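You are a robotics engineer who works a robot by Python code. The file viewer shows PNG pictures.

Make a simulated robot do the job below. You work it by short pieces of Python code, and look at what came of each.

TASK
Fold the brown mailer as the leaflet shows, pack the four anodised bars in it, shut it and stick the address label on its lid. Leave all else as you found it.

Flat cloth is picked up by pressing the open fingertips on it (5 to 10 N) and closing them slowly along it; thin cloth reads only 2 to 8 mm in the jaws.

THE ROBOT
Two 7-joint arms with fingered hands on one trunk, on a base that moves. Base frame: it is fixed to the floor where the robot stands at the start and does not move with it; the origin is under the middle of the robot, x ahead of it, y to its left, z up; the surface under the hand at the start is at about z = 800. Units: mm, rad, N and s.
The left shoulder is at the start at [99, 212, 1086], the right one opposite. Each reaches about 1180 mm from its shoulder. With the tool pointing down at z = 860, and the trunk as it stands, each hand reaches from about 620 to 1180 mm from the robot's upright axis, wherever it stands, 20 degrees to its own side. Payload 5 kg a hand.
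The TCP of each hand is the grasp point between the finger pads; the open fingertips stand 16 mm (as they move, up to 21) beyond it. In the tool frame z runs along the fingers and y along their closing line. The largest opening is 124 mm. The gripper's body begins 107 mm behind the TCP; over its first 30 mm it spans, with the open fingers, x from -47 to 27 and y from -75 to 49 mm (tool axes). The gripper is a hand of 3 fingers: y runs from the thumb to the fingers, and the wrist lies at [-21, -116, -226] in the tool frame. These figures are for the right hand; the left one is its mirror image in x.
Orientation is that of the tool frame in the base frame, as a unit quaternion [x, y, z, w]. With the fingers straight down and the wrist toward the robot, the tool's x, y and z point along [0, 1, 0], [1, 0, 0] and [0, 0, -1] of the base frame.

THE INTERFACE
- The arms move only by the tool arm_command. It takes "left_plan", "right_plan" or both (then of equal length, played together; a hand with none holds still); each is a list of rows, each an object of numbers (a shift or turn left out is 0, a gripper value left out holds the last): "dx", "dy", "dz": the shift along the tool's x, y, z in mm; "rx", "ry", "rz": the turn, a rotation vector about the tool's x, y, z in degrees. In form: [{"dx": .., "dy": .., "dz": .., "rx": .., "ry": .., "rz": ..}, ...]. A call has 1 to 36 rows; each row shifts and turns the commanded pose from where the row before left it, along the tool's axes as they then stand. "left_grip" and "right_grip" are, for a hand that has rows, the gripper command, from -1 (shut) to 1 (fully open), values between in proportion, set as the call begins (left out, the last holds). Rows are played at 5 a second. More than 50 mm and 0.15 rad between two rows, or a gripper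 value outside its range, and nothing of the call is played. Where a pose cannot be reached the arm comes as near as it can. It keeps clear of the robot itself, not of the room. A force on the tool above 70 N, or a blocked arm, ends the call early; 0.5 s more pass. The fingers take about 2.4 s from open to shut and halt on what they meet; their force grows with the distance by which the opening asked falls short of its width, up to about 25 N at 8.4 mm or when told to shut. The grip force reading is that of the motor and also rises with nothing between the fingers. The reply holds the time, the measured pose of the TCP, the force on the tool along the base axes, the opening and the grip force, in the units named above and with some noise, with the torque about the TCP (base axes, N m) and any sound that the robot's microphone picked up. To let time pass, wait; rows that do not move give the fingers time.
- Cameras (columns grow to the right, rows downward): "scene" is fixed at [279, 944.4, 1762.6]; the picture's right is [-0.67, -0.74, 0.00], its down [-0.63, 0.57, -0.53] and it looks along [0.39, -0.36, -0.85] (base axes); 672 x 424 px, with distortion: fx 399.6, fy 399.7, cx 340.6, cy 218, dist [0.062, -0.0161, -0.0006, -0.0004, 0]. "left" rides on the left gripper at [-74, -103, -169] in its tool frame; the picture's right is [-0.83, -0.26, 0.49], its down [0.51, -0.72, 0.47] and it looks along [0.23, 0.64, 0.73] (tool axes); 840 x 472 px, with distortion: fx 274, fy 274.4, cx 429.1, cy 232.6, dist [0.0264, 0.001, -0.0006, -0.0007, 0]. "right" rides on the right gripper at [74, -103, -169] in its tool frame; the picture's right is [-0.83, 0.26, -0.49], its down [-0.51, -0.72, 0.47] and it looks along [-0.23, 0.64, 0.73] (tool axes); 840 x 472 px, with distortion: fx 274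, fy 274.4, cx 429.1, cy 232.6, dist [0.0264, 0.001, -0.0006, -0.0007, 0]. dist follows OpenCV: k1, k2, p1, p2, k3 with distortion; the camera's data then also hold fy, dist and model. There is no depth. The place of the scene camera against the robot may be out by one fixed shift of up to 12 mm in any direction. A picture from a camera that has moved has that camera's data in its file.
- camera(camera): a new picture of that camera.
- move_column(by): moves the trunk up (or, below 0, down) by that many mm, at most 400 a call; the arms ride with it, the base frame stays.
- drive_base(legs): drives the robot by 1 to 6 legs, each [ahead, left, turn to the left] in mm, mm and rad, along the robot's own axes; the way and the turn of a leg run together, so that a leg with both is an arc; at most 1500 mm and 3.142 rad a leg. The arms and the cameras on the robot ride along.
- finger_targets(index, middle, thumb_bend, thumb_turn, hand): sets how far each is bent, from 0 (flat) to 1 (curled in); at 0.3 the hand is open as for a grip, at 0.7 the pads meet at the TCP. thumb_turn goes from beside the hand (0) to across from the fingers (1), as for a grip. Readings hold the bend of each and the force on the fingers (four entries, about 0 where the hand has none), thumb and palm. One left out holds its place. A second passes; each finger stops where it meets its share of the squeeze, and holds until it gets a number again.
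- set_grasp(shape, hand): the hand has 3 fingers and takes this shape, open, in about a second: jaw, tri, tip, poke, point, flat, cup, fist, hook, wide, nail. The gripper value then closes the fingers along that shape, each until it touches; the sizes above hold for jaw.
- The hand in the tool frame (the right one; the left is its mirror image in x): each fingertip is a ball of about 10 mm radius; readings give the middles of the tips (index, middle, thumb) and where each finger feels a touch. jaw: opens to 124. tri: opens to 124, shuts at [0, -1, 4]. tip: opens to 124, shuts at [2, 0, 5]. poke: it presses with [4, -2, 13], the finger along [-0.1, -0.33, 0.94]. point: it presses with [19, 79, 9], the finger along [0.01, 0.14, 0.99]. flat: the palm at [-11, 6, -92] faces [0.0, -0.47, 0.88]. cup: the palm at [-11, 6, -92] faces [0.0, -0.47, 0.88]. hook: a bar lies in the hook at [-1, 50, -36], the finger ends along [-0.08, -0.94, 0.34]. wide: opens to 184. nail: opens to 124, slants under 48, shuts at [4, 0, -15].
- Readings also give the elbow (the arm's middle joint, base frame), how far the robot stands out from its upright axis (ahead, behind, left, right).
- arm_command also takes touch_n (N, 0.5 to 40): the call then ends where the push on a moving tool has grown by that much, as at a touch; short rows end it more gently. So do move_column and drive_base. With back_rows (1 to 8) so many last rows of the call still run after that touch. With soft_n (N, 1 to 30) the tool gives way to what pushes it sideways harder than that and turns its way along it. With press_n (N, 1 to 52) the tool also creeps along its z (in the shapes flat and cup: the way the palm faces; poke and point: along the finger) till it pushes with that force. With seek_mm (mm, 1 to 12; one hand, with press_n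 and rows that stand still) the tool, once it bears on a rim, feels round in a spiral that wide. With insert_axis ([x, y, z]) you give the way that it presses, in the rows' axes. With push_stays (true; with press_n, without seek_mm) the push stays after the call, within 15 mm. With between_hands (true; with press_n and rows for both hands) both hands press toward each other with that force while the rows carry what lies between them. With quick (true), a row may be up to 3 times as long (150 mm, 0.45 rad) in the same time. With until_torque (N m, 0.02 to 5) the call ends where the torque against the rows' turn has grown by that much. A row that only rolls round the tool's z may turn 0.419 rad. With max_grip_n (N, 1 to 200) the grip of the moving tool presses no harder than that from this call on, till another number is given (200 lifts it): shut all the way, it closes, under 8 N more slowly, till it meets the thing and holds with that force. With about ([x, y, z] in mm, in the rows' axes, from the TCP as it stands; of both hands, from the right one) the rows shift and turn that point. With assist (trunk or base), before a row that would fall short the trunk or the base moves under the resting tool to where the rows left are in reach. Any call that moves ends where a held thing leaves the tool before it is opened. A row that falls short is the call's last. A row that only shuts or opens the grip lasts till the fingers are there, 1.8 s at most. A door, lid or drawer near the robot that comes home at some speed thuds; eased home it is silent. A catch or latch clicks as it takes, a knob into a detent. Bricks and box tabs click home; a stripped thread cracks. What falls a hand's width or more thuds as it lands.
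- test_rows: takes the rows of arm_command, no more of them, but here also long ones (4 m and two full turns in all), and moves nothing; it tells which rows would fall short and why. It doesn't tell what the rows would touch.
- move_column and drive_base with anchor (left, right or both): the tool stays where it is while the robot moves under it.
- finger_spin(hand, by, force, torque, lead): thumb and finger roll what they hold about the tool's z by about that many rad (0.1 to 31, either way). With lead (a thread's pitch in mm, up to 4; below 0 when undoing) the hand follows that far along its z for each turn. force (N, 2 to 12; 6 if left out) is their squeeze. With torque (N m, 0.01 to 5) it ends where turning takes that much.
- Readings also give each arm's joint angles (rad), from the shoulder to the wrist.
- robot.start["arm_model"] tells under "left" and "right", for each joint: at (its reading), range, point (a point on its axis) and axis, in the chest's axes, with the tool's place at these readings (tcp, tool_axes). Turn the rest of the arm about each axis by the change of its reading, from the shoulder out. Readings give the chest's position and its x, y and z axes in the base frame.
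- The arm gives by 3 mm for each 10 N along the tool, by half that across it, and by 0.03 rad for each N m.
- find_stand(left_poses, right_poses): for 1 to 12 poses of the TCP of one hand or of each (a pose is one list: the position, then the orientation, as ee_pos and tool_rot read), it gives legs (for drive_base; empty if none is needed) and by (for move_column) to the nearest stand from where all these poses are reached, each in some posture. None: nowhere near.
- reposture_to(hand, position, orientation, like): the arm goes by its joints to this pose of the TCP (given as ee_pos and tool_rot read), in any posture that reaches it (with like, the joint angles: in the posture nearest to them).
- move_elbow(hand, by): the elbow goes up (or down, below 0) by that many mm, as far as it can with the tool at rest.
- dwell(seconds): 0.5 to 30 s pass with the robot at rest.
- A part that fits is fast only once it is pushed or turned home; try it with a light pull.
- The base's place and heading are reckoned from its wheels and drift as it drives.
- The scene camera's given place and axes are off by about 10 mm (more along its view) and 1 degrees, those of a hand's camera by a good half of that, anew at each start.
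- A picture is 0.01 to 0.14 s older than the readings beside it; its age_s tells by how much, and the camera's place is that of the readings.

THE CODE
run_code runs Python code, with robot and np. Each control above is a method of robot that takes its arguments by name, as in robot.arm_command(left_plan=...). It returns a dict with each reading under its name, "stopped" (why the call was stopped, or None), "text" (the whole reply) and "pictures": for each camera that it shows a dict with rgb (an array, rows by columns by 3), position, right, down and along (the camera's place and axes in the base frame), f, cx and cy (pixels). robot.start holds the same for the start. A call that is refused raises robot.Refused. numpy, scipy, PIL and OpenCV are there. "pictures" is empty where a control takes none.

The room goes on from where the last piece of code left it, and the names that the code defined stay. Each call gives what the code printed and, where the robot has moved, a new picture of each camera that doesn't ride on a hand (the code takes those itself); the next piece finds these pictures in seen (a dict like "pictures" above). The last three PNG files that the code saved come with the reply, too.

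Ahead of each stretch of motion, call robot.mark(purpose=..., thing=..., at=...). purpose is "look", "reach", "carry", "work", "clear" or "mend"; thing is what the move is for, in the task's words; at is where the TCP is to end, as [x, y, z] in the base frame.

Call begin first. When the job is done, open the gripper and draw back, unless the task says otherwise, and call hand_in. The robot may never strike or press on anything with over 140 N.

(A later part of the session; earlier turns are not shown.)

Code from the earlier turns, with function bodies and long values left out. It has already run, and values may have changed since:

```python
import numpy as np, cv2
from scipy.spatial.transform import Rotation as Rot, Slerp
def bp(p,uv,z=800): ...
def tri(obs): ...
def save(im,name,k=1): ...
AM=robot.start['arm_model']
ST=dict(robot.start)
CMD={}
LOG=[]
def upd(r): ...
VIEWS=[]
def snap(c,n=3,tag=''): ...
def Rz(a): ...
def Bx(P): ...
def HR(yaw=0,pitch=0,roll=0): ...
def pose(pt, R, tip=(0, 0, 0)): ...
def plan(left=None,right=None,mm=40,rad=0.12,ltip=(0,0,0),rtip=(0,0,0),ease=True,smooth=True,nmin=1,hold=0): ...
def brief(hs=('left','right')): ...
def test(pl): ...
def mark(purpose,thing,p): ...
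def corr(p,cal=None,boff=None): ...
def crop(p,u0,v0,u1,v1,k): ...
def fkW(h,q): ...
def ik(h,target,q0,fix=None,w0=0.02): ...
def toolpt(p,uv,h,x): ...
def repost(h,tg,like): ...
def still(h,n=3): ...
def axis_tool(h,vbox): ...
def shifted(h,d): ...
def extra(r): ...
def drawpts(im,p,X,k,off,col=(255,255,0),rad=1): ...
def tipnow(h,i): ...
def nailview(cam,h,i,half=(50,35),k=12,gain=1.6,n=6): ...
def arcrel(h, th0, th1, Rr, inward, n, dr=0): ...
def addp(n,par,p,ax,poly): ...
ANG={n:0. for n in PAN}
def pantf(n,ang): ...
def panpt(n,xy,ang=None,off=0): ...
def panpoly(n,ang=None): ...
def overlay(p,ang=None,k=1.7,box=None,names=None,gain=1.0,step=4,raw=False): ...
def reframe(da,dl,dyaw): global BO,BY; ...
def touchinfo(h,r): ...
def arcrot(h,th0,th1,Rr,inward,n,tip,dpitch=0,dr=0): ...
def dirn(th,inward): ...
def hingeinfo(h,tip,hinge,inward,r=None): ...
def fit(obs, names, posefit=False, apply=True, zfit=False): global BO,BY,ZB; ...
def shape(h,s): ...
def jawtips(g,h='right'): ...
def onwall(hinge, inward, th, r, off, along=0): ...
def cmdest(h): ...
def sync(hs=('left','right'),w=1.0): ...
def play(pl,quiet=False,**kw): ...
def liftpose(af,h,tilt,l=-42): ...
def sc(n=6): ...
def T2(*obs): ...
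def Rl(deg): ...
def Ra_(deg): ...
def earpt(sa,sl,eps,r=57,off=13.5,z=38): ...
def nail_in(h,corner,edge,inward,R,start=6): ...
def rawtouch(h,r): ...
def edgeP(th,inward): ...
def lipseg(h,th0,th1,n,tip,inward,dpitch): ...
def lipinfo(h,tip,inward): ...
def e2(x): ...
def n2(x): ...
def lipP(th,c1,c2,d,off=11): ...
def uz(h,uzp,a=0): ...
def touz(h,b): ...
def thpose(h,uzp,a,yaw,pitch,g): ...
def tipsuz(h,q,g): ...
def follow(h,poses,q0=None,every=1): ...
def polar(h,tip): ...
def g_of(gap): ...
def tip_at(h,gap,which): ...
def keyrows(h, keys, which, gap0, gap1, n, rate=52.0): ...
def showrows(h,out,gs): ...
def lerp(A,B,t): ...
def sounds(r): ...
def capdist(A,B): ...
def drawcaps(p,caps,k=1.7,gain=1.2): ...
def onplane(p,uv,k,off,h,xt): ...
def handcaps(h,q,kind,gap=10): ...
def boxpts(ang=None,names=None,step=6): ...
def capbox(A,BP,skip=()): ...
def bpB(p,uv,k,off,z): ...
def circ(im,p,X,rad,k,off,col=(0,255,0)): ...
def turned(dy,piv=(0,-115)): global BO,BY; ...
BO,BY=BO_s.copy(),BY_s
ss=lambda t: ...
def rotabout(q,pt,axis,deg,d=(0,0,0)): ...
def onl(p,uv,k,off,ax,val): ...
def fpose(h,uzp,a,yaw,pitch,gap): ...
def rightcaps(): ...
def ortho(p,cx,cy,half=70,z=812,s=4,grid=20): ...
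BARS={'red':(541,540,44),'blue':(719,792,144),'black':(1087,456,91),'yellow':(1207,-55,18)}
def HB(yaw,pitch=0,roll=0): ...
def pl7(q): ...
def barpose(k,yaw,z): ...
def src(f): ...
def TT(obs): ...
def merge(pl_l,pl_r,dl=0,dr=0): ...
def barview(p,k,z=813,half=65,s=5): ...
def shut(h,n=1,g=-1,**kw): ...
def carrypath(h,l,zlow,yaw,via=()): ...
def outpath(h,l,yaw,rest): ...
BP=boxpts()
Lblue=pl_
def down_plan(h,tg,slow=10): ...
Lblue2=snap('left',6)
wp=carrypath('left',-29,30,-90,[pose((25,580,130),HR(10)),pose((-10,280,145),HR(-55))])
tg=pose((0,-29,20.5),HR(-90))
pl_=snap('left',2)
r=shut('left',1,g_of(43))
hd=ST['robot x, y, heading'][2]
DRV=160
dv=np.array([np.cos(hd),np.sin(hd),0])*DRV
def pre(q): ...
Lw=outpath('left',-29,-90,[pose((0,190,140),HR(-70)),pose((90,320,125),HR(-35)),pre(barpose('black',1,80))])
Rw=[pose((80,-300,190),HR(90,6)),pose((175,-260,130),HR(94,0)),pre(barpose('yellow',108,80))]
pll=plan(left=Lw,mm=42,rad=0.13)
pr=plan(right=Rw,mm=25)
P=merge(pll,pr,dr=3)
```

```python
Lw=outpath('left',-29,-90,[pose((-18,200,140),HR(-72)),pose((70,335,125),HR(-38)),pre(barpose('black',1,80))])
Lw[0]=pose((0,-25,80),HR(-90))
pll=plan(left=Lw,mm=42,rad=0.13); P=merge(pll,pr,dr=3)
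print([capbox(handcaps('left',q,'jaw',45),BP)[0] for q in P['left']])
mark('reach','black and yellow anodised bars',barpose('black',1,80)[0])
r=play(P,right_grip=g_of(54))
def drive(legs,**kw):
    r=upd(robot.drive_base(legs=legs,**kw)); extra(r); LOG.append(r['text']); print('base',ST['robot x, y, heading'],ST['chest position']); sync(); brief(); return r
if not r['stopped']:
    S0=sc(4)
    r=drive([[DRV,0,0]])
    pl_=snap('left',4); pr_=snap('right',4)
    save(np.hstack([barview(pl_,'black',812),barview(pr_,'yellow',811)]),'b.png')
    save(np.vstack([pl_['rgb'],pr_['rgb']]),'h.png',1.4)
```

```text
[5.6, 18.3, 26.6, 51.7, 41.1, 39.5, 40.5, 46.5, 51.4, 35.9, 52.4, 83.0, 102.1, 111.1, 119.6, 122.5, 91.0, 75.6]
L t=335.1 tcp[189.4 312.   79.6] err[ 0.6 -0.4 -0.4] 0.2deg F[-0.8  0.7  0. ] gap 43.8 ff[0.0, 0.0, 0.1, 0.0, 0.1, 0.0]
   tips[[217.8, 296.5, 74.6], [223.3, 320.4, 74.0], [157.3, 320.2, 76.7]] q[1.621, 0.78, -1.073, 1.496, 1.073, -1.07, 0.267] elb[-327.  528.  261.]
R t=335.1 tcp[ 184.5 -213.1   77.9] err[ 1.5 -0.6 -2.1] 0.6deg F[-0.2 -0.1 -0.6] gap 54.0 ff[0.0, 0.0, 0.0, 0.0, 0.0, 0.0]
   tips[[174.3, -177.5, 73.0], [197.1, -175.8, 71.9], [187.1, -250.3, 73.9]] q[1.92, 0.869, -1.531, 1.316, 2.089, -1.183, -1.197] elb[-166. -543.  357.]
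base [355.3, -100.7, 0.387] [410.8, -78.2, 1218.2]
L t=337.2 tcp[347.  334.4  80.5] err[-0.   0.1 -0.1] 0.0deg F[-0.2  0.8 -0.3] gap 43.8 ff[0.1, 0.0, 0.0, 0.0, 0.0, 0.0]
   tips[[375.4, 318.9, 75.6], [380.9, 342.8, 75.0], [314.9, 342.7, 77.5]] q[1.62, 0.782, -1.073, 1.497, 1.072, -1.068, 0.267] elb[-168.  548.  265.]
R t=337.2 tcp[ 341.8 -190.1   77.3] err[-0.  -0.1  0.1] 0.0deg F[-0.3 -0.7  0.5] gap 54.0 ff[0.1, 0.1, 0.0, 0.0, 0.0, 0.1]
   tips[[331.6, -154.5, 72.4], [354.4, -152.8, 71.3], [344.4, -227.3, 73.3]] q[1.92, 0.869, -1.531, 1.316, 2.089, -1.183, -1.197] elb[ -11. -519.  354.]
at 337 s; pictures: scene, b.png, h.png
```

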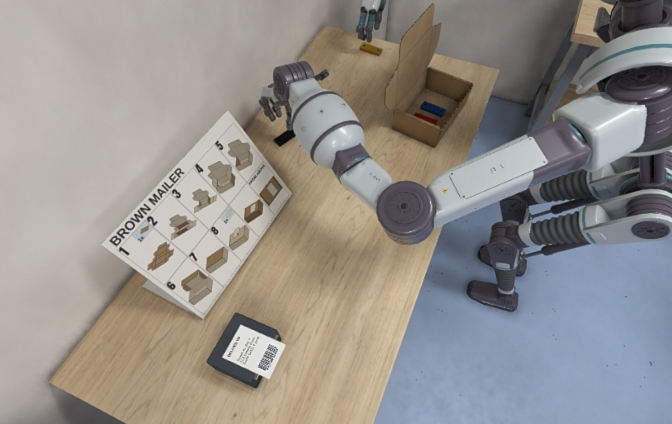

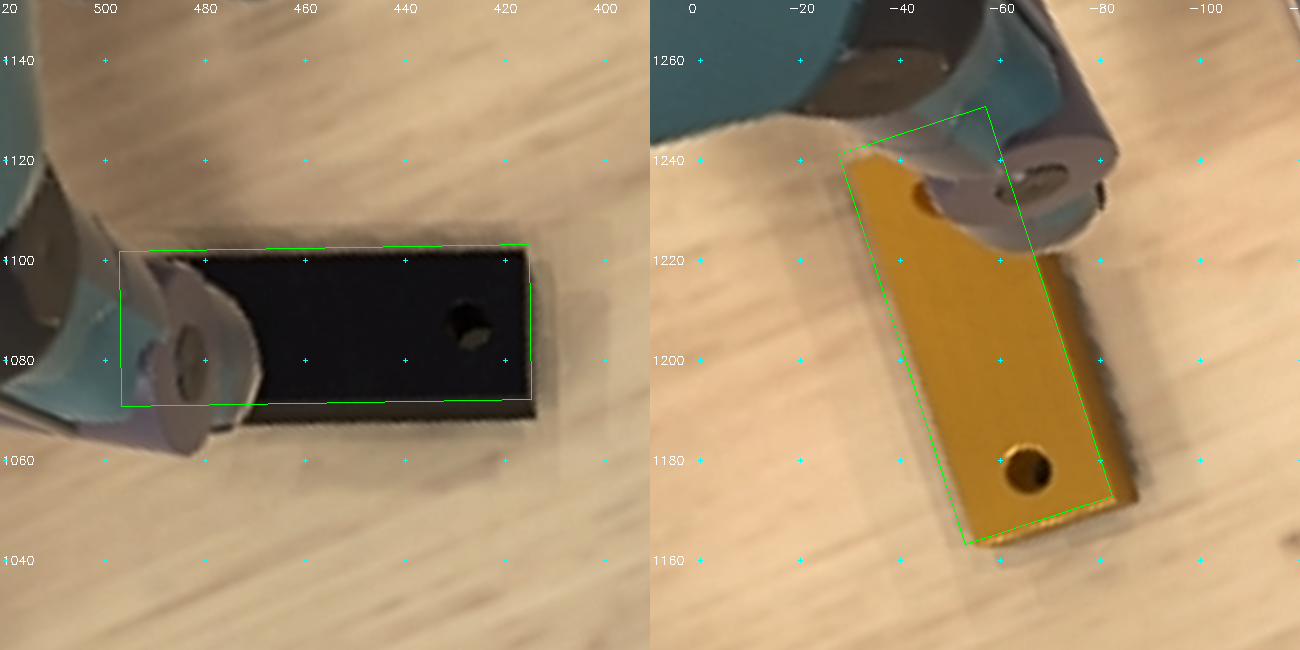

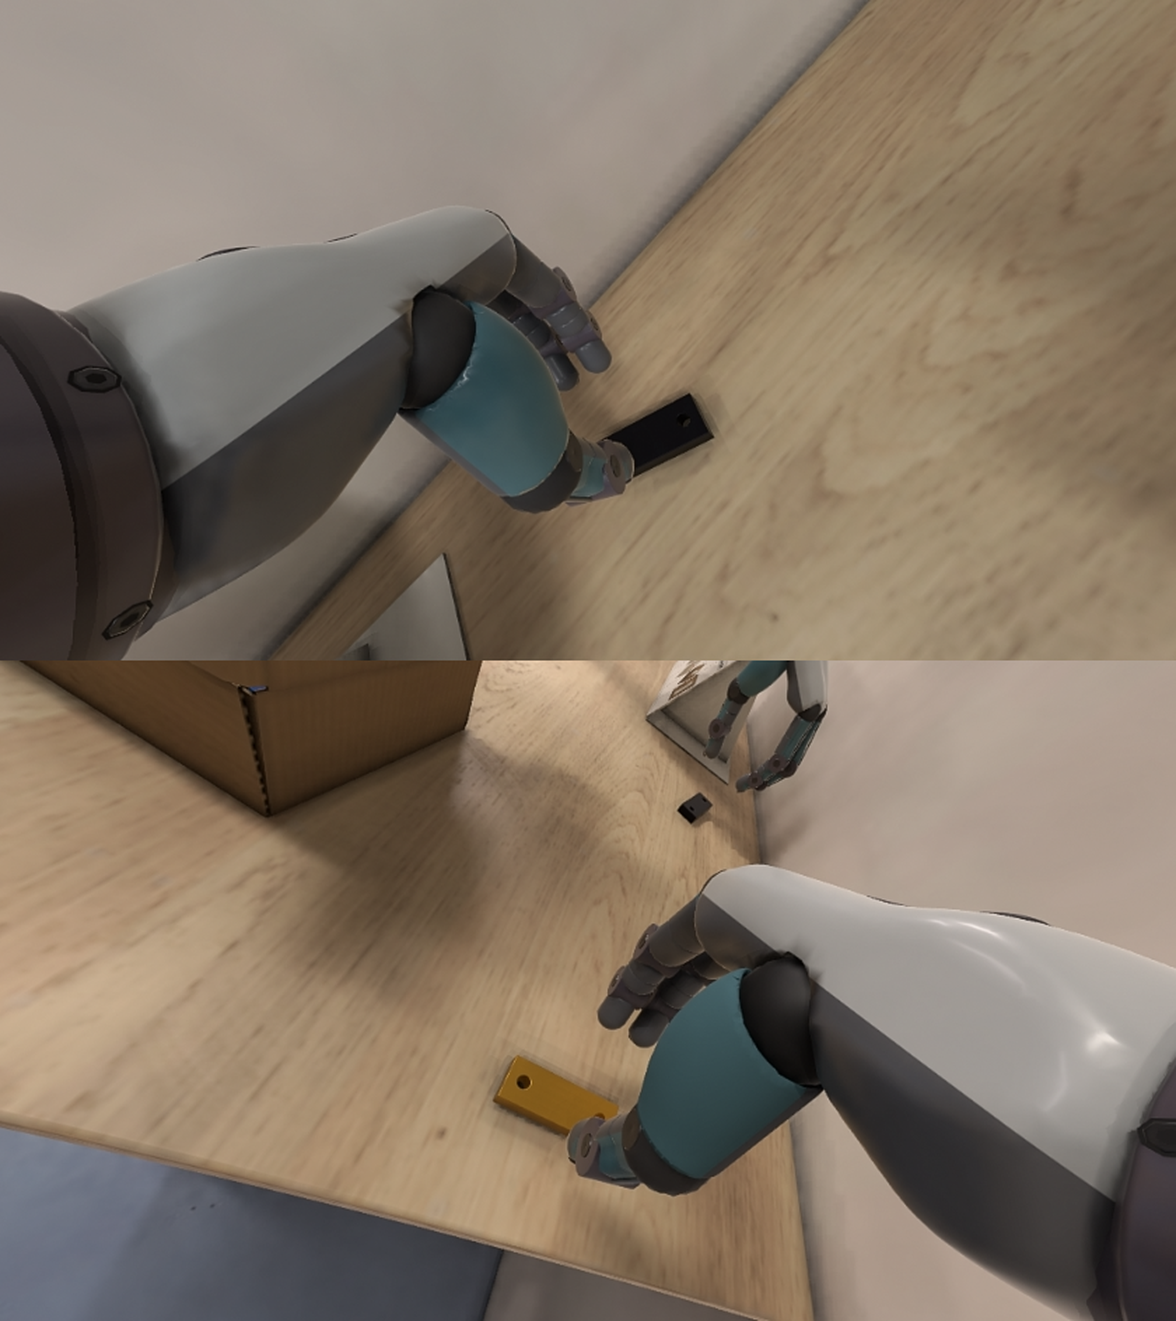

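```python
BARS['black']=(1086,456,91); BARS['yellow']=(1205.5,-56.5,18)
tl=barpose('black',1,17.8); tr=barpose('yellow',108,17.2)
P=merge(down_plan('left',tl),down_plan('right',tr))
mark('reach','black and yellow anodised bars',tl[0])
r=play(P,left_grip=g_of(52)); touchinfo('left',r); touchinfo('right',r)
if not r['stopped']:
    r=upd(robot.arm_command(left_plan=[dict(dx=0)]*3,right_plan=[dict(dx=0)]*3,left_grip=-1,right_grip=-1,max_grip_n=14)); LOG.append(r['text']); brief(); touchinfo('left',r); touchinfo('right',r)
pl_=snap('left',2); pr_=snap('right',2); save(np.vstack([pl_['rgb'],pr_['rgb']]),'h.png',1.4)
```

```text
L t=338.7 tcp[346.9 336.6  16.7] err[ 0.6  1.3 -1.1] 0.1deg F[-0.1 -0.4 -0.2] gap 50.3 ff[0.0, 0.0, 0.0, 0.0, 0.0, 0.0]
   tips[[380.0, 320.4, 11.5], [384.1, 343.9, 11.7], [311.9, 343.7, 13.4]] q[1.548, 0.764, -1.082, 1.461, 1.025, -0.993, 0.265] elb[-175.  544.  236.]
R t=338.7 tcp[ 339.1 -191.1   17.7] err[-0.5 -0.2  0.5] 0.1deg F[0.3 0.3 0.7] gap 54.0 ff[0.1, 0.1, 0.0, 0.1, 0.0, 0.0]
   tips[[328.9, -155.5, 12.9], [351.7, -153.7, 12.0], [341.7, -228.2, 13.5]] q[1.848, 0.859, -1.539, 1.293, 2.084, -1.117, -1.257] elb[ -12. -515.  330.]
  no touch left
  no touch right
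L t=340.7 tcp[346.9 336.3  16.6] err[ 0.4  0.4 -0.7] 0.1deg F[-0.1  1.1  0.7] gap 25.1 ff[7.7, 5.2, 0.1, 0.1, 12.9, 0.1]
   tips[[365.3, 322.5, 11.2], [370.8, 347.8, 11.5], [322.5, 341.0, 13.6]] q[1.548, 0.764, -1.082, 1.461, 1.025, -0.993, 0.265] elb[-171.  542.  233.]
R t=340.7 tcp[ 339.1 -191.3   17.5] err[-0.2 -0.3  0.2] 0.0deg F[-0.   0.4  0.3] gap 25.0 ff[8.3, 4.4, 0.0, 0.0, 12.3, 0.1]
   tips[[328.4, -171.4, 12.3], [352.4, -168.9, 12.2], [340.6, -215.5, 14.2]] q[1.848, 0.859, -1.539, 1.293, 2.084, -1.117, -1.257] elb[ -12. -515.  330.]
  touch left 0 rel ball (box axes) [-7.8  2.3  0.9] at [357.5 324.8  12.1]
  touch left 1 rel ball (box axes) [-7.7  1.2 -0.2] at [363.1 349.   11.3]
  touch left 2 rel ball (box axes) [ 7.9 -1.4 -1. ] at [330.4 339.7  12.6]
  touch right 0 rel ball (box axes) [ 0.3 -6.1 -0.1] at [ 328.8 -177.4   12.2]
  touch right 1 rel ball (box axes) [ 1.3 -7.5  0.5] at [ 353.8 -176.5   12.7]
  touch right 2 rel ball (box axes) [ 0.1  8.9 -2.4] at [ 340.7 -206.6   11.8]
at 341 s; pictures: scene, h.png
```

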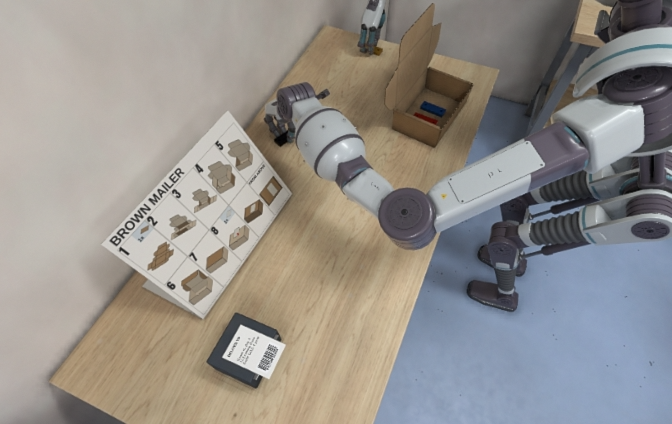

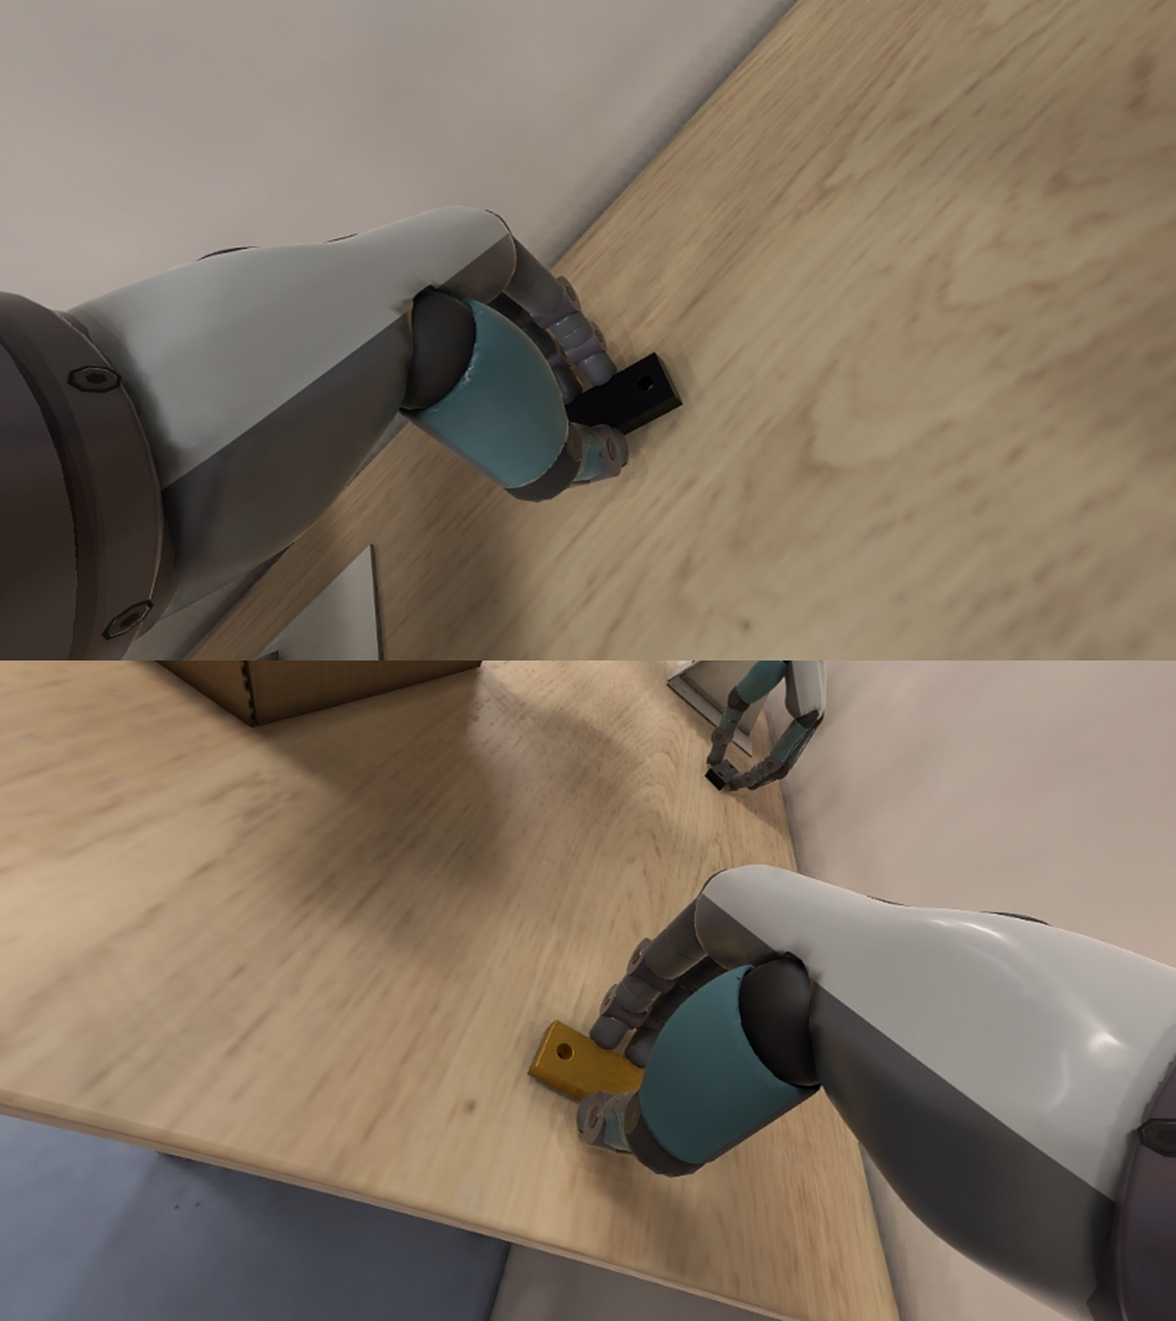

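```python
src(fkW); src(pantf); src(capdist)
print(np.round(AM['left']['range'],2).tolist(), np.round(AM['right']['range'],2).tolist())
print(Bx(np.array([*ST['robot x, y, heading'][:2],800])), np.degrees(ST['robot x, y, heading'][2]-BY), ST['stands out'])
for h in ('left','right'):
    p,A,pts=fkW(h,np.array(ST[h+'_joint angles'])); print(h,[Bx(x).round().tolist() for x in pts])
```

```text
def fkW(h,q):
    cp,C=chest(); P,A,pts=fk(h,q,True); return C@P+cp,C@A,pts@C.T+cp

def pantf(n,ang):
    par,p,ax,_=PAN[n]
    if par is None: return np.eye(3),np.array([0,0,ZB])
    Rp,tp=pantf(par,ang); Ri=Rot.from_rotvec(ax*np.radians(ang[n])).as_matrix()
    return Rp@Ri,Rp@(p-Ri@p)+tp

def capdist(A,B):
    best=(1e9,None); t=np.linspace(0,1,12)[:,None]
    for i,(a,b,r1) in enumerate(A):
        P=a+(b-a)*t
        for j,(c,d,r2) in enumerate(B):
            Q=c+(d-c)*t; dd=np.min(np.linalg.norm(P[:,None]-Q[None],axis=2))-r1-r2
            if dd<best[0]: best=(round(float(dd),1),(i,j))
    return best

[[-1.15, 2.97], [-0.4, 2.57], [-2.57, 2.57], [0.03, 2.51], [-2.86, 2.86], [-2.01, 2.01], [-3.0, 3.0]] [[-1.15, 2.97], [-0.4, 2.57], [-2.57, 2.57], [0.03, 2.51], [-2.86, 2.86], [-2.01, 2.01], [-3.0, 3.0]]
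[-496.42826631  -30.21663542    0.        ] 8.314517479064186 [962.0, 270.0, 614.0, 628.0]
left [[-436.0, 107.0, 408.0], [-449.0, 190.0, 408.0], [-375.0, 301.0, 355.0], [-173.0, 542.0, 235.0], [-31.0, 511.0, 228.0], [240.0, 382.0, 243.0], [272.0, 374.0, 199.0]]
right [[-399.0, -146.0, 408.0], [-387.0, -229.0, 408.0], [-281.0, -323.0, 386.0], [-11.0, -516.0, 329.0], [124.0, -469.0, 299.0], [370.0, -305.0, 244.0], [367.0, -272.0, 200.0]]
at 341 s; pictures: none, as the robot has not moved
```

```python
def A_(**k): a=dict(ANG); a.update(k); return a
def Rx_(d): return Rot.from_euler('x',d,degrees=True).as_matrix()
def panpose(n,xy,zdir,beta,ang,tip=(0,0,4),off=0,ydir=(0,0,-1)):
    R,t=pantf(n,ang); z=np.array(zdir,float); z/=np.linalg.norm(z); y=np.array(ydir,float); M=np.stack([np.cross(y,z),y,z],1)
    return pose(R@np.array([xy[0],xy[1],off])+t,Rz(BY)@R@M@Rx_(-beta),tip)
def tuckpose(phi,beta,l0=0,r=56,lid=0,spin=0): return panpose('tuck',(308+r,l0),(-np.cos(np.radians(spin)),np.sin(np.radians(spin)),0),beta,A_(tuck=phi,lid=lid))
def dustpose(h,th,beta,gam,lid=0,s=106,hh=51):
    sg=1 if h=='left' else -1; n='dfL' if h=='left' else 'dfR'; g=np.radians(gam)
    return panpose(n,(158+s,sg*(107.5+hh)),(-np.sin(g),-sg*np.cos(g),0),beta,A_(**{n:th,'lid':lid}))
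def dustseq(g0,g1,g2,bend=-22,thE=98,dE=50):
    S=[(0,0,g0,0),(5,18,g0,0)]+[(t,np.interp(t,[5,25,70,thE],[18,15,bend*0.7,bend]),np.interp(t,[0,thE],[g0,g1]),0) for t in (20,40,60,80,thE)]
    S+=[(thE,bend,np.interp(d,[0,dE],[g1,g2]),d) for d in (12,25,38,dE)]
    return S
for cfg in [(45,45,68),(58,58,68),(64,64,68)]:
    print(cfg)
    for th,b,g,d in dustseq(*cfg)[1::1]:
        ang=A_(dfL=th,dfR=th,lid=d,tuck=50); BPx=boxpts(ang,names=['lid','tuck','front','sideL','sideR','brL','brR'])
        ql,qr=dustpose('left',th,b,g,d),dustpose('right',th,b,g,d)
        A,B=handcaps('left',ql,'jaw',2),handcaps('right',qr,'jaw',2)
        BPd=boxpts(ang,names=['dfR'])
        print('  ',th,round(b),round(g),d,'tcp',Bx(qr[0]).round(),'wrist',Bx(qr[0]+qr[1]@np.array([-21,-116,-226.])).round(),'box',capbox(B,BPx),'own flap',capbox(B,BPd,skip=(8,11,13)),'hands',capdist(A,B))
```

```text
(45, 45, 68)
   5 18 45 0 tcp [  81. -161.  192.] wrist [-105. -286.  313.] box (37.1, (8, 'lid')) own flap (6.5, (7, 'dfR')) hands (288.1, (13, 13))
   20 16 45 0 tcp [  67. -158.  192.] wrist [-139. -236.  320.] box (36.9, (8, 'lid')) own flap (7.1, (7, 'dfR')) hands (252.7, (4, 4))
   40 5 45 0 tcp [  52. -149.  193.] wrist [-152. -190.  341.] box (35.5, (8, 'lid')) own flap (10.1, (7, 'dfR')) hands (195.4, (4, 4))
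   60 -9 45 0 tcp [  40. -135.  194.] wrist [-152. -158.  360.] box (33.7, (8, 'lid')) own flap (13.6, (7, 'dfR')) hands (170.2, (4, 4))
   80 -18 45 0 tcp [  34. -118.  194.] wrist [-154. -110.  366.] box (32.4, (8, 'lid')) own flap (15.8, (7, 'dfR')) hands (116.9, (3, 3))
   98 -22 45 0 tcp [  33. -102.  194.] wrist [-147.  -52.  368.] box (31.8, (8, 'lid')) own flap (16.8, (7, 'dfR')) hands (-0.2, (3, 3))
   98 -22 51 12 tcp [  11. -102.  182.] wrist [-187.  -54.  335.] box (31.4, (12, 'tuck')) own flap (17.0, (7, 'dfR')) hands (4.5, (3, 3))
   98 -22 56 25 tcp [  -9. -102.  164.] wrist [-225.  -57.  292.] box (23.5, (12, 'tuck')) own flap (16.9, (7, 'dfR')) hands (10.1, (3, 3))
   98 -22 62 38 tcp [ -25. -102.  142.] wrist [-255.  -60.  243.] box (15.2, (12, 'tuck')) own flap (16.8, (7, 'dfR')) hands (16.2, (3, 3))
   98 -22 68 50 tcp [ -35. -102.  119.] wrist [-276.  -63.  193.] box (6.7, (11, 'brR')) own flap (16.7, (7, 'dfR')) hands (22.2, (3, 3))
(58, 58, 68)
   5 18 58 0 tcp [  81. -160.  192.] wrist [-101. -257.  343.] box (35.3, (8, 'lid')) own flap (6.5, (7, 'dfR')) hands (261.3, (4, 4))
   20 16 58 0 tcp [  67. -157.  193.] wrist [-127. -207.  350.] box (35.1, (8, 'lid')) own flap (7.0, (7, 'dfR')) hands (187.0, (4, 4))
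   40 5 58 0 tcp [  52. -148.  194.] wrist [-127. -162.  375.] box (34.2, (8, 'lid')) own flap (9.9, (7, 'dfR')) hands (135.0, (4, 4))
   60 -9 58 0 tcp [  41. -135.  194.] wrist [-115. -137.  396.] box (32.7, (8, 'lid')) own flap (13.7, (7, 'dfR')) hands (126.7, (4, 4))
   80 -18 58 0 tcp [  35. -118.  194.] wrist [-110. -103.  404.] box (26.8, (12, 'tuck')) own flap (16.2, (7, 'dfR')) hands (102.3, (3, 3))
   98 -22 58 0 tcp [  34. -102.  194.] wrist [-102.  -58.  405.] box (21.5, (12, 'tuck')) own flap (16.9, (7, 'dfR')) hands (11.6, (3, 3))
   98 -22 60 12 tcp [  12. -102.  182.] wrist [-158.  -59.  368.] box (18.2, (12, 'tuck')) own flap (16.8, (7, 'dfR')) hands (14.1, (3, 3))
   98 -22 63 25 tcp [  -9. -102.  164.] wrist [-209.  -60.  316.] box (14.5, (12, 'tuck')) own flap (16.8, (7, 'dfR')) hands (16.8, (3, 3))
   98 -22 66 38 tcp [ -25. -102.  142.] wrist [-250.  -62.  256.] box (10.7, (12, 'tuck')) own flap (16.8, (7, 'dfR')) hands (19.6, (3, 3))
   98 -22 68 50 tcp [ -35. -102.  119.] wrist [-276.  -63.  193.] box (6.7, (11, 'brR')) own flap (16.7, (7, 'dfR')) hands (22.2, (3, 3))
(64, 64, 68)
   5 18 64 0 tcp [  81. -160.  192.] wrist [ -99. -241.  354.] box (34.5, (8, 'lid')) own flap (6.5, (7, 'dfR')) hands (229.6, (4, 4))
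   20 16 64 0 tcp [  67. -157.  193.] wrist [-121. -192.  361.] box (34.4, (8, 'lid')) own flap (7.1, (7, 'dfR')) hands (156.1, (4, 4))
   40 5 64 0 tcp [  52. -148.  194.] wrist [-114. -148.  387.] box (33.7, (8, 'lid')) own flap (10.0, (7, 'dfR')) hands (106.3, (4, 4))
   60 -9 64 0 tcp [  41. -134.  194.] wrist [ -96. -127.  409.] box (27.5, (12, 'tuck')) own flap (13.7, (7, 'dfR')) hands (105.9, (4, 4))
   80 -18 64 0 tcp [  35. -118.  195.] wrist [-88. -99. 417.] box (18.7, (12, 'tuck')) own flap (16.2, (7, 'dfR')) hands (94.6, (3, 3))
   98 -22 64 0 tcp [  34. -102.  195.] wrist [-80. -61. 419.] box (13.0, (12, 'tuck')) own flap (16.8, (7, 'dfR')) hands (17.9, (3, 3))
   98 -22 65 12 tcp [  12. -102.  183.] wrist [-143.  -61.  381.] box (11.6, (12, 'tuck')) own flap (16.8, (7, 'dfR')) hands (18.9, (3, 3))
   98 -22 66 25 tcp [  -9. -102.  165.] wrist [-201.  -62.  327.] box (10.1, (12, 'tuck')) own flap (16.8, (7, 'dfR')) hands (20.0, (3, 3))
   98 -22 67 38 tcp [ -25. -102.  142.] wrist [-247.  -63.  261.] box (8.5, (12, 'tuck')) own flap (16.7, (7, 'dfR')) hands (21.2, (3, 3))
   98 -22 68 50 tcp [ -35. -102.  119.] wrist [-276.  -63.  193.] box (6.7, (11, 'brR')) own flap (16.7, (7, 'dfR')) hands (22.2, (3, 3))
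at 341 s; pictures: none, as the robot has not moved
```

```python
def dustpose2(h,th,beta,gam,lid=0,s=106,hh=51):
    sg=1 if h=='left' else -1; n='dfL' if h=='left' else 'dfR'; g=np.radians(gam)
    return panpose(n,(158+s,sg*(107.5+hh)),(-np.sin(g),-sg*np.cos(g),0),-beta,A_(**{n:th,'lid':lid}),ydir=(0,0,1))
def chk(fn,S,tuck=50):
    for th,b,g,d in S:
        ang=A_(dfL=th,dfR=th,lid=d,tuck=tuck); BPx=boxpts(ang,names=['lid','tuck']); BPw=boxpts(ang,names=['front','sideL','sideR','brL','brR'])
        ql,qr=fn('left',th,b,g,d),fn('right',th,b,g,d)
        A,B=handcaps('left',ql,'jaw',2),handcaps('right',qr,'jaw',2)
        print('  ',th,round(b),round(g),d,'tcp',Bx(qr[0]).round(),'wrist',Bx(qr[0]+qr[1]@np.array([-21,-116,-226.])).round(),'lid',capbox(B,BPx),'walls',capbox(B,BPw),'hands',capdist(A,B))
print('thumb outside'); chk(dustpose2,dustseq(35,40,68,-15,97)[1:])
print('thumb inside, lag 35'); chk(dustpose,dustseq(45,45,68,-35,97)[5:])
```

```text
thumb outside
   5 18 35 0 tcp [  80. -161.  191.] wrist [ 112. -357.  351.] lid (28.5, (11, 'lid')) walls (95.2, (8, 'sideR')) hands (269.3, (11, 11))
   20 16 36 0 tcp [  67. -158.  192.] wrist [  58. -353.  356.] lid (28.7, (11, 'lid')) walls (94.2, (8, 'sideR')) hands (259.8, (11, 11))
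   40 6 37 0 tcp [  51. -149.  193.] wrist [  15. -342.  355.] lid (30.0, (11, 'lid')) walls (92.6, (8, 'brR')) hands (231.4, (9, 9))
   60 -5 38 0 tcp [  40. -135.  193.] wrist [ -21. -330.  346.] lid (31.5, (11, 'lid')) walls (91.8, (8, 'brR')) hands (190.2, (9, 9))
   80 -12 39 0 tcp [  33. -118.  194.] wrist [ -68. -300.  340.] lid (32.3, (11, 'lid')) walls (92.5, (8, 'brR')) hands (140.9, (9, 9))
   97 -15 40 0 tcp [  33. -102.  194.] wrist [-110. -255.  339.] lid (29.8, (11, 'lid')) walls (94.7, (8, 'brR')) hands (95.9, (9, 9))
   97 -15 47 12 tcp [  11. -102.  182.] wrist [-145. -257.  310.] lid (26.7, (9, 'tuck')) walls (82.8, (8, 'brR')) hands (97.3, (9, 9))
   97 -15 54 25 tcp [  -9. -102.  164.] wrist [-176. -260.  274.] lid (17.2, (9, 'tuck')) walls (65.3, (13, 'brR')) hands (99.0, (9, 9))
   97 -15 61 38 tcp [ -25. -102.  142.] wrist [-201. -263.  233.] lid (7.1, (9, 'tuck')) walls (43.7, (13, 'brR')) hands (100.8, (9, 9))
   97 -15 68 50 tcp [ -35. -102.  119.] wrist [-217. -265.  191.] lid (-2.9, (9, 'tuck')) walls (21.1, (13, 'brR')) hands (102.5, (9, 9))
thumb inside, lag 35
   80 -28 45 0 tcp [  34. -119.  194.] wrist [-147. -158.  368.] lid (30.8, (8, 'lid')) walls (82.7, (11, 'brR')) hands (192.6, (13, 13))
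   97 -35 45 0 tcp [  33. -103.  194.] wrist [-153. -114.  367.] lid (29.9, (8, 'lid')) walls (81.4, (11, 'brR')) hands (124.3, (3, 3))
   97 -35 51 12 tcp [  11. -103.  182.] wrist [-194. -116.  332.] lid (29.8, (8, 'lid')) walls (68.8, (11, 'brR')) hands (128.4, (3, 3))
   97 -35 56 25 tcp [  -9. -103.  164.] wrist [-231. -119.  288.] lid (26.5, (12, 'tuck')) walls (50.6, (11, 'brR')) hands (133.3, (3, 3))
   97 -35 62 38 tcp [ -25. -103.  142.] wrist [-260. -121.  237.] lid (18.7, (12, 'tuck')) walls (28.7, (11, 'brR')) hands (138.6, (3, 3))
   97 -35 68 50 tcp [ -35. -103.  119.] wrist [-279. -124.  187.] lid (11.6, (12, 'tuck')) walls (6.0, (11, 'brR')) hands (143.8, (3, 3))
at 341 s; pictures: none, as the robot has not moved
```

```python
Sa=sc(10)
save(np.hstack([crop(Sa,200,305,295,395,10)[:900,:950],np.clip(crop(Lblue,195,290,365,440,6),0,255)[:900]]),'lab.png')
save(np.hstack([crop(VIEWS[[i for i,p in enumerate(VIEWS) if p['cam']=='right' and abs(p['position'][2]-1140)<40][-1]],415,70,475,130,14),crop(Lblue2,130,290,330,440,5.6)]),'lab2.png')
```

```text
at 341 s; pictures: lab.png, lab2.png
```

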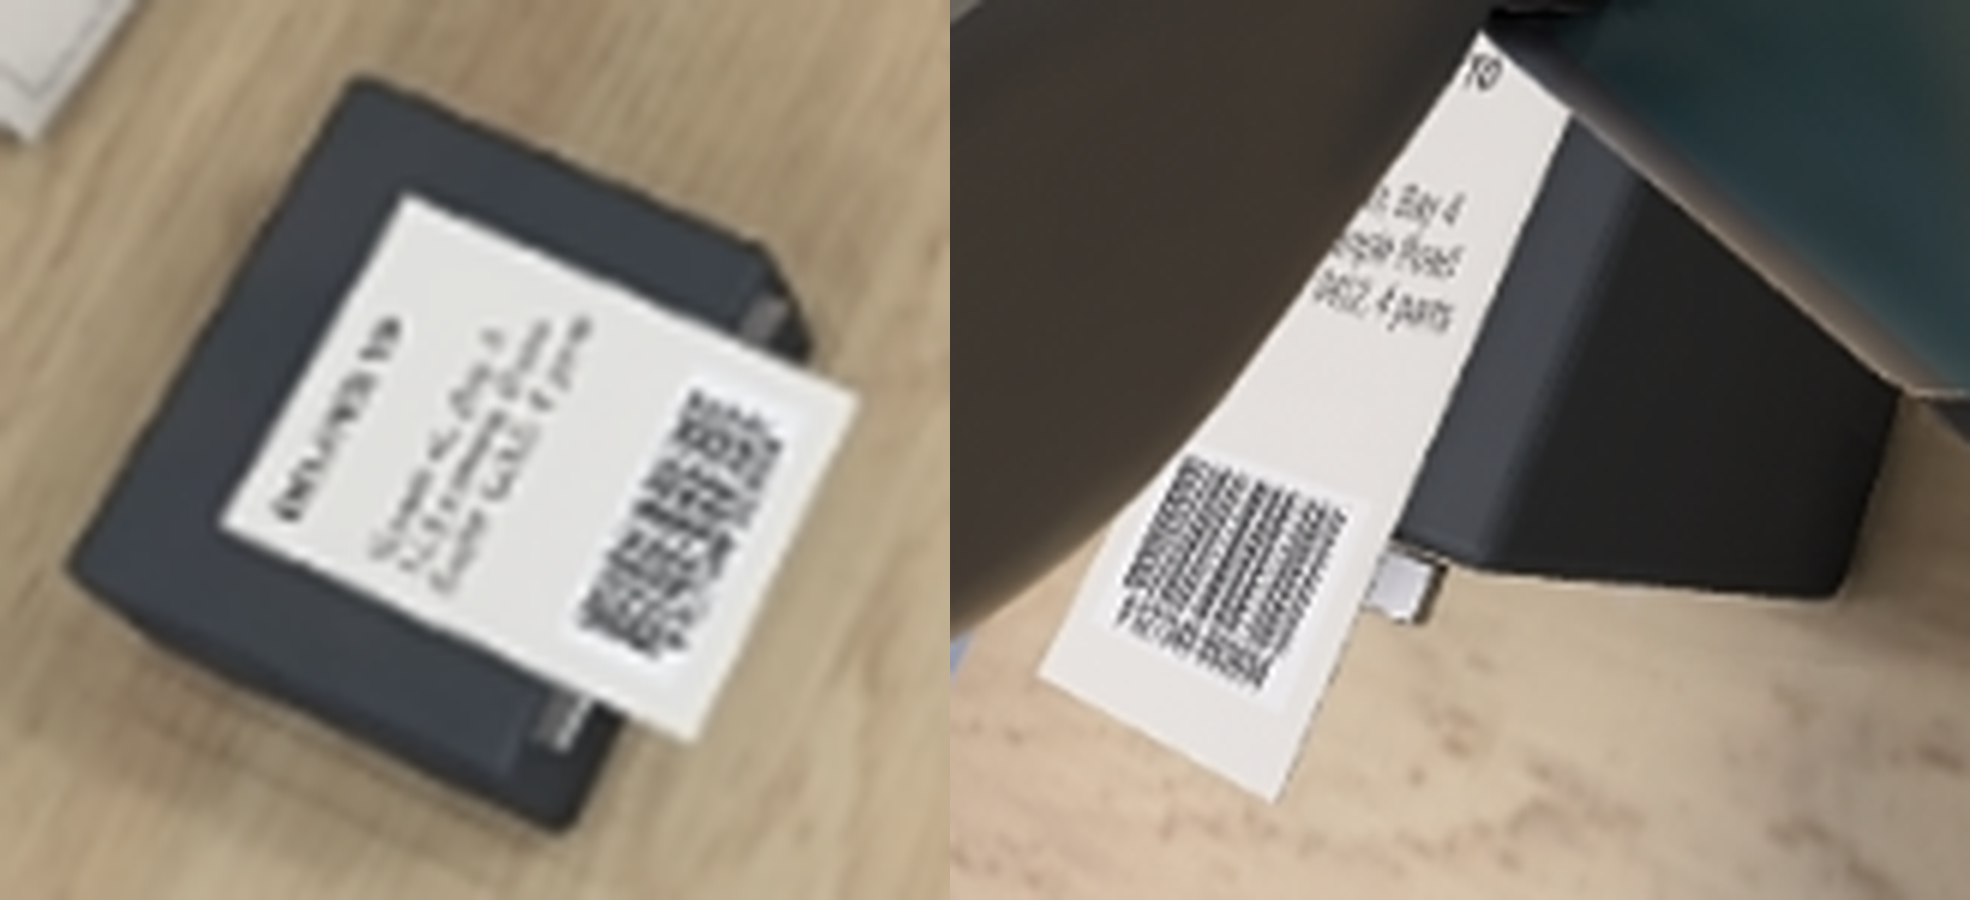

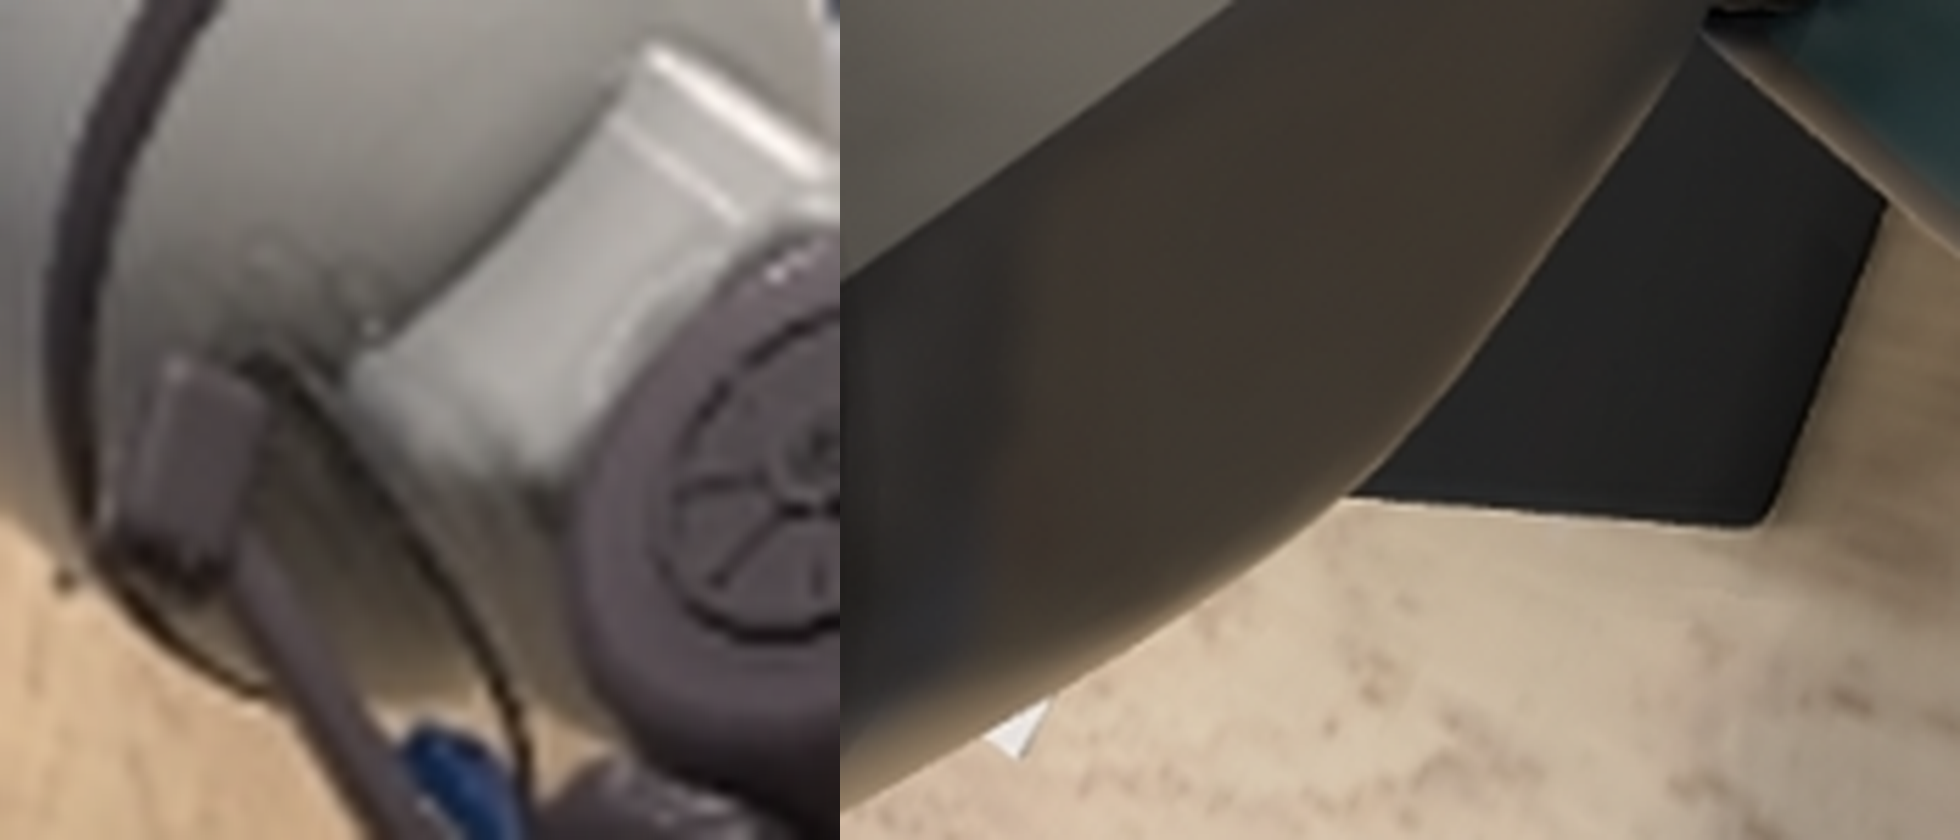

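```python
oS=(200,305); oB=(195,290)
def TB(*obs):
    X,res=tri([(corr(p),np.array(uv)/k-0.5+np.array(off)) for p,uv,k,off in obs]); print(X.round(1),Bx(X).round(1),np.round(res,1).tolist()); return X
LFR=TB((Sa,(862,398),10,oS),(Lblue,(1275-950,803),6,oB),(Lblue2,(1021-840,758),5.6,(130,290)))
LFL=TB((Sa,(693,745),10,oS),(Lblue,(1039-950,674),6,oB))
TB((Sa,(762,240),10,oS),(Lblue,(1478-950,567),6,oB))
TB((Sa,(815,350),10,oS),(Lblue,(1835-950,598),6,oB),(Lblue2,(1760-840,525),5.6,(130,290)))
TB((Sa,(790,305),10,oS),(Lblue,(1425-950,622),6,oB))
for z in (LFR[2],):
    for nm,uv in [('BR',(408,193)),('BL',(218,522)),('FR',(862,398)),('FL',(693,745)),('dBR',(355,68)),('dBL',(62,572)),('dFL',(505,778)),('dFR',(762,240))]:
        X=bp(corr(Sa),(np.array(uv)/10-0.5+np.array(oS))[None],z)[0]; print(nm,X.round(1),Bx(X).round(1))
```

```text
[552.  881.5 874.4] [-70.3 876.3  74.4] [[-0.2, 0.0], [-0.1, 0.7], [0.0, 0.0]]
[521.2 951.7 873.8] [-83.4 951.9  73.8] [[-0.2, 0.0], [-0.1, 0.5]]
[593.2 875.  874.6] [-31.9 860.1  74.6] [[0.5, 0.1], [0.1, -1.5]]
[589.8 877.4 799.3] [-3.460e+01  8.632e+02 -7.000e-01] [[-0.2, -0.0], [-0.3, 0.4], [0.4, 0.1]]
[579.7 880.1 871.6] [-43.7 868.4  71.6] [[-0.2, 0.0], [-0.1, 0.5]]
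BR [657.9 926.9 874.4] [ 43.4 895.   74.4]
BL [627.4 998.  874.4] [ 30.8 971.3  74.4]
FR [551.6 881.2 874.4] [-70.7 876.1  74.4]
FL [520.7 951.5 874.4] [-83.9 951.7  74.4]
dBR [690.  918.8 874.4] [ 72.7 879.4  74.4]
dBL [ 641.8 1027.7  874.4] [ 52.  996.8  74.4]
dFL [542.7 983.7 874.4] [-54.8 977.8  74.4]
dFR [594.2 875.7 874.4] [-30.7 860.5  74.4]
at 341 s; pictures: none, as the robot has not moved
```

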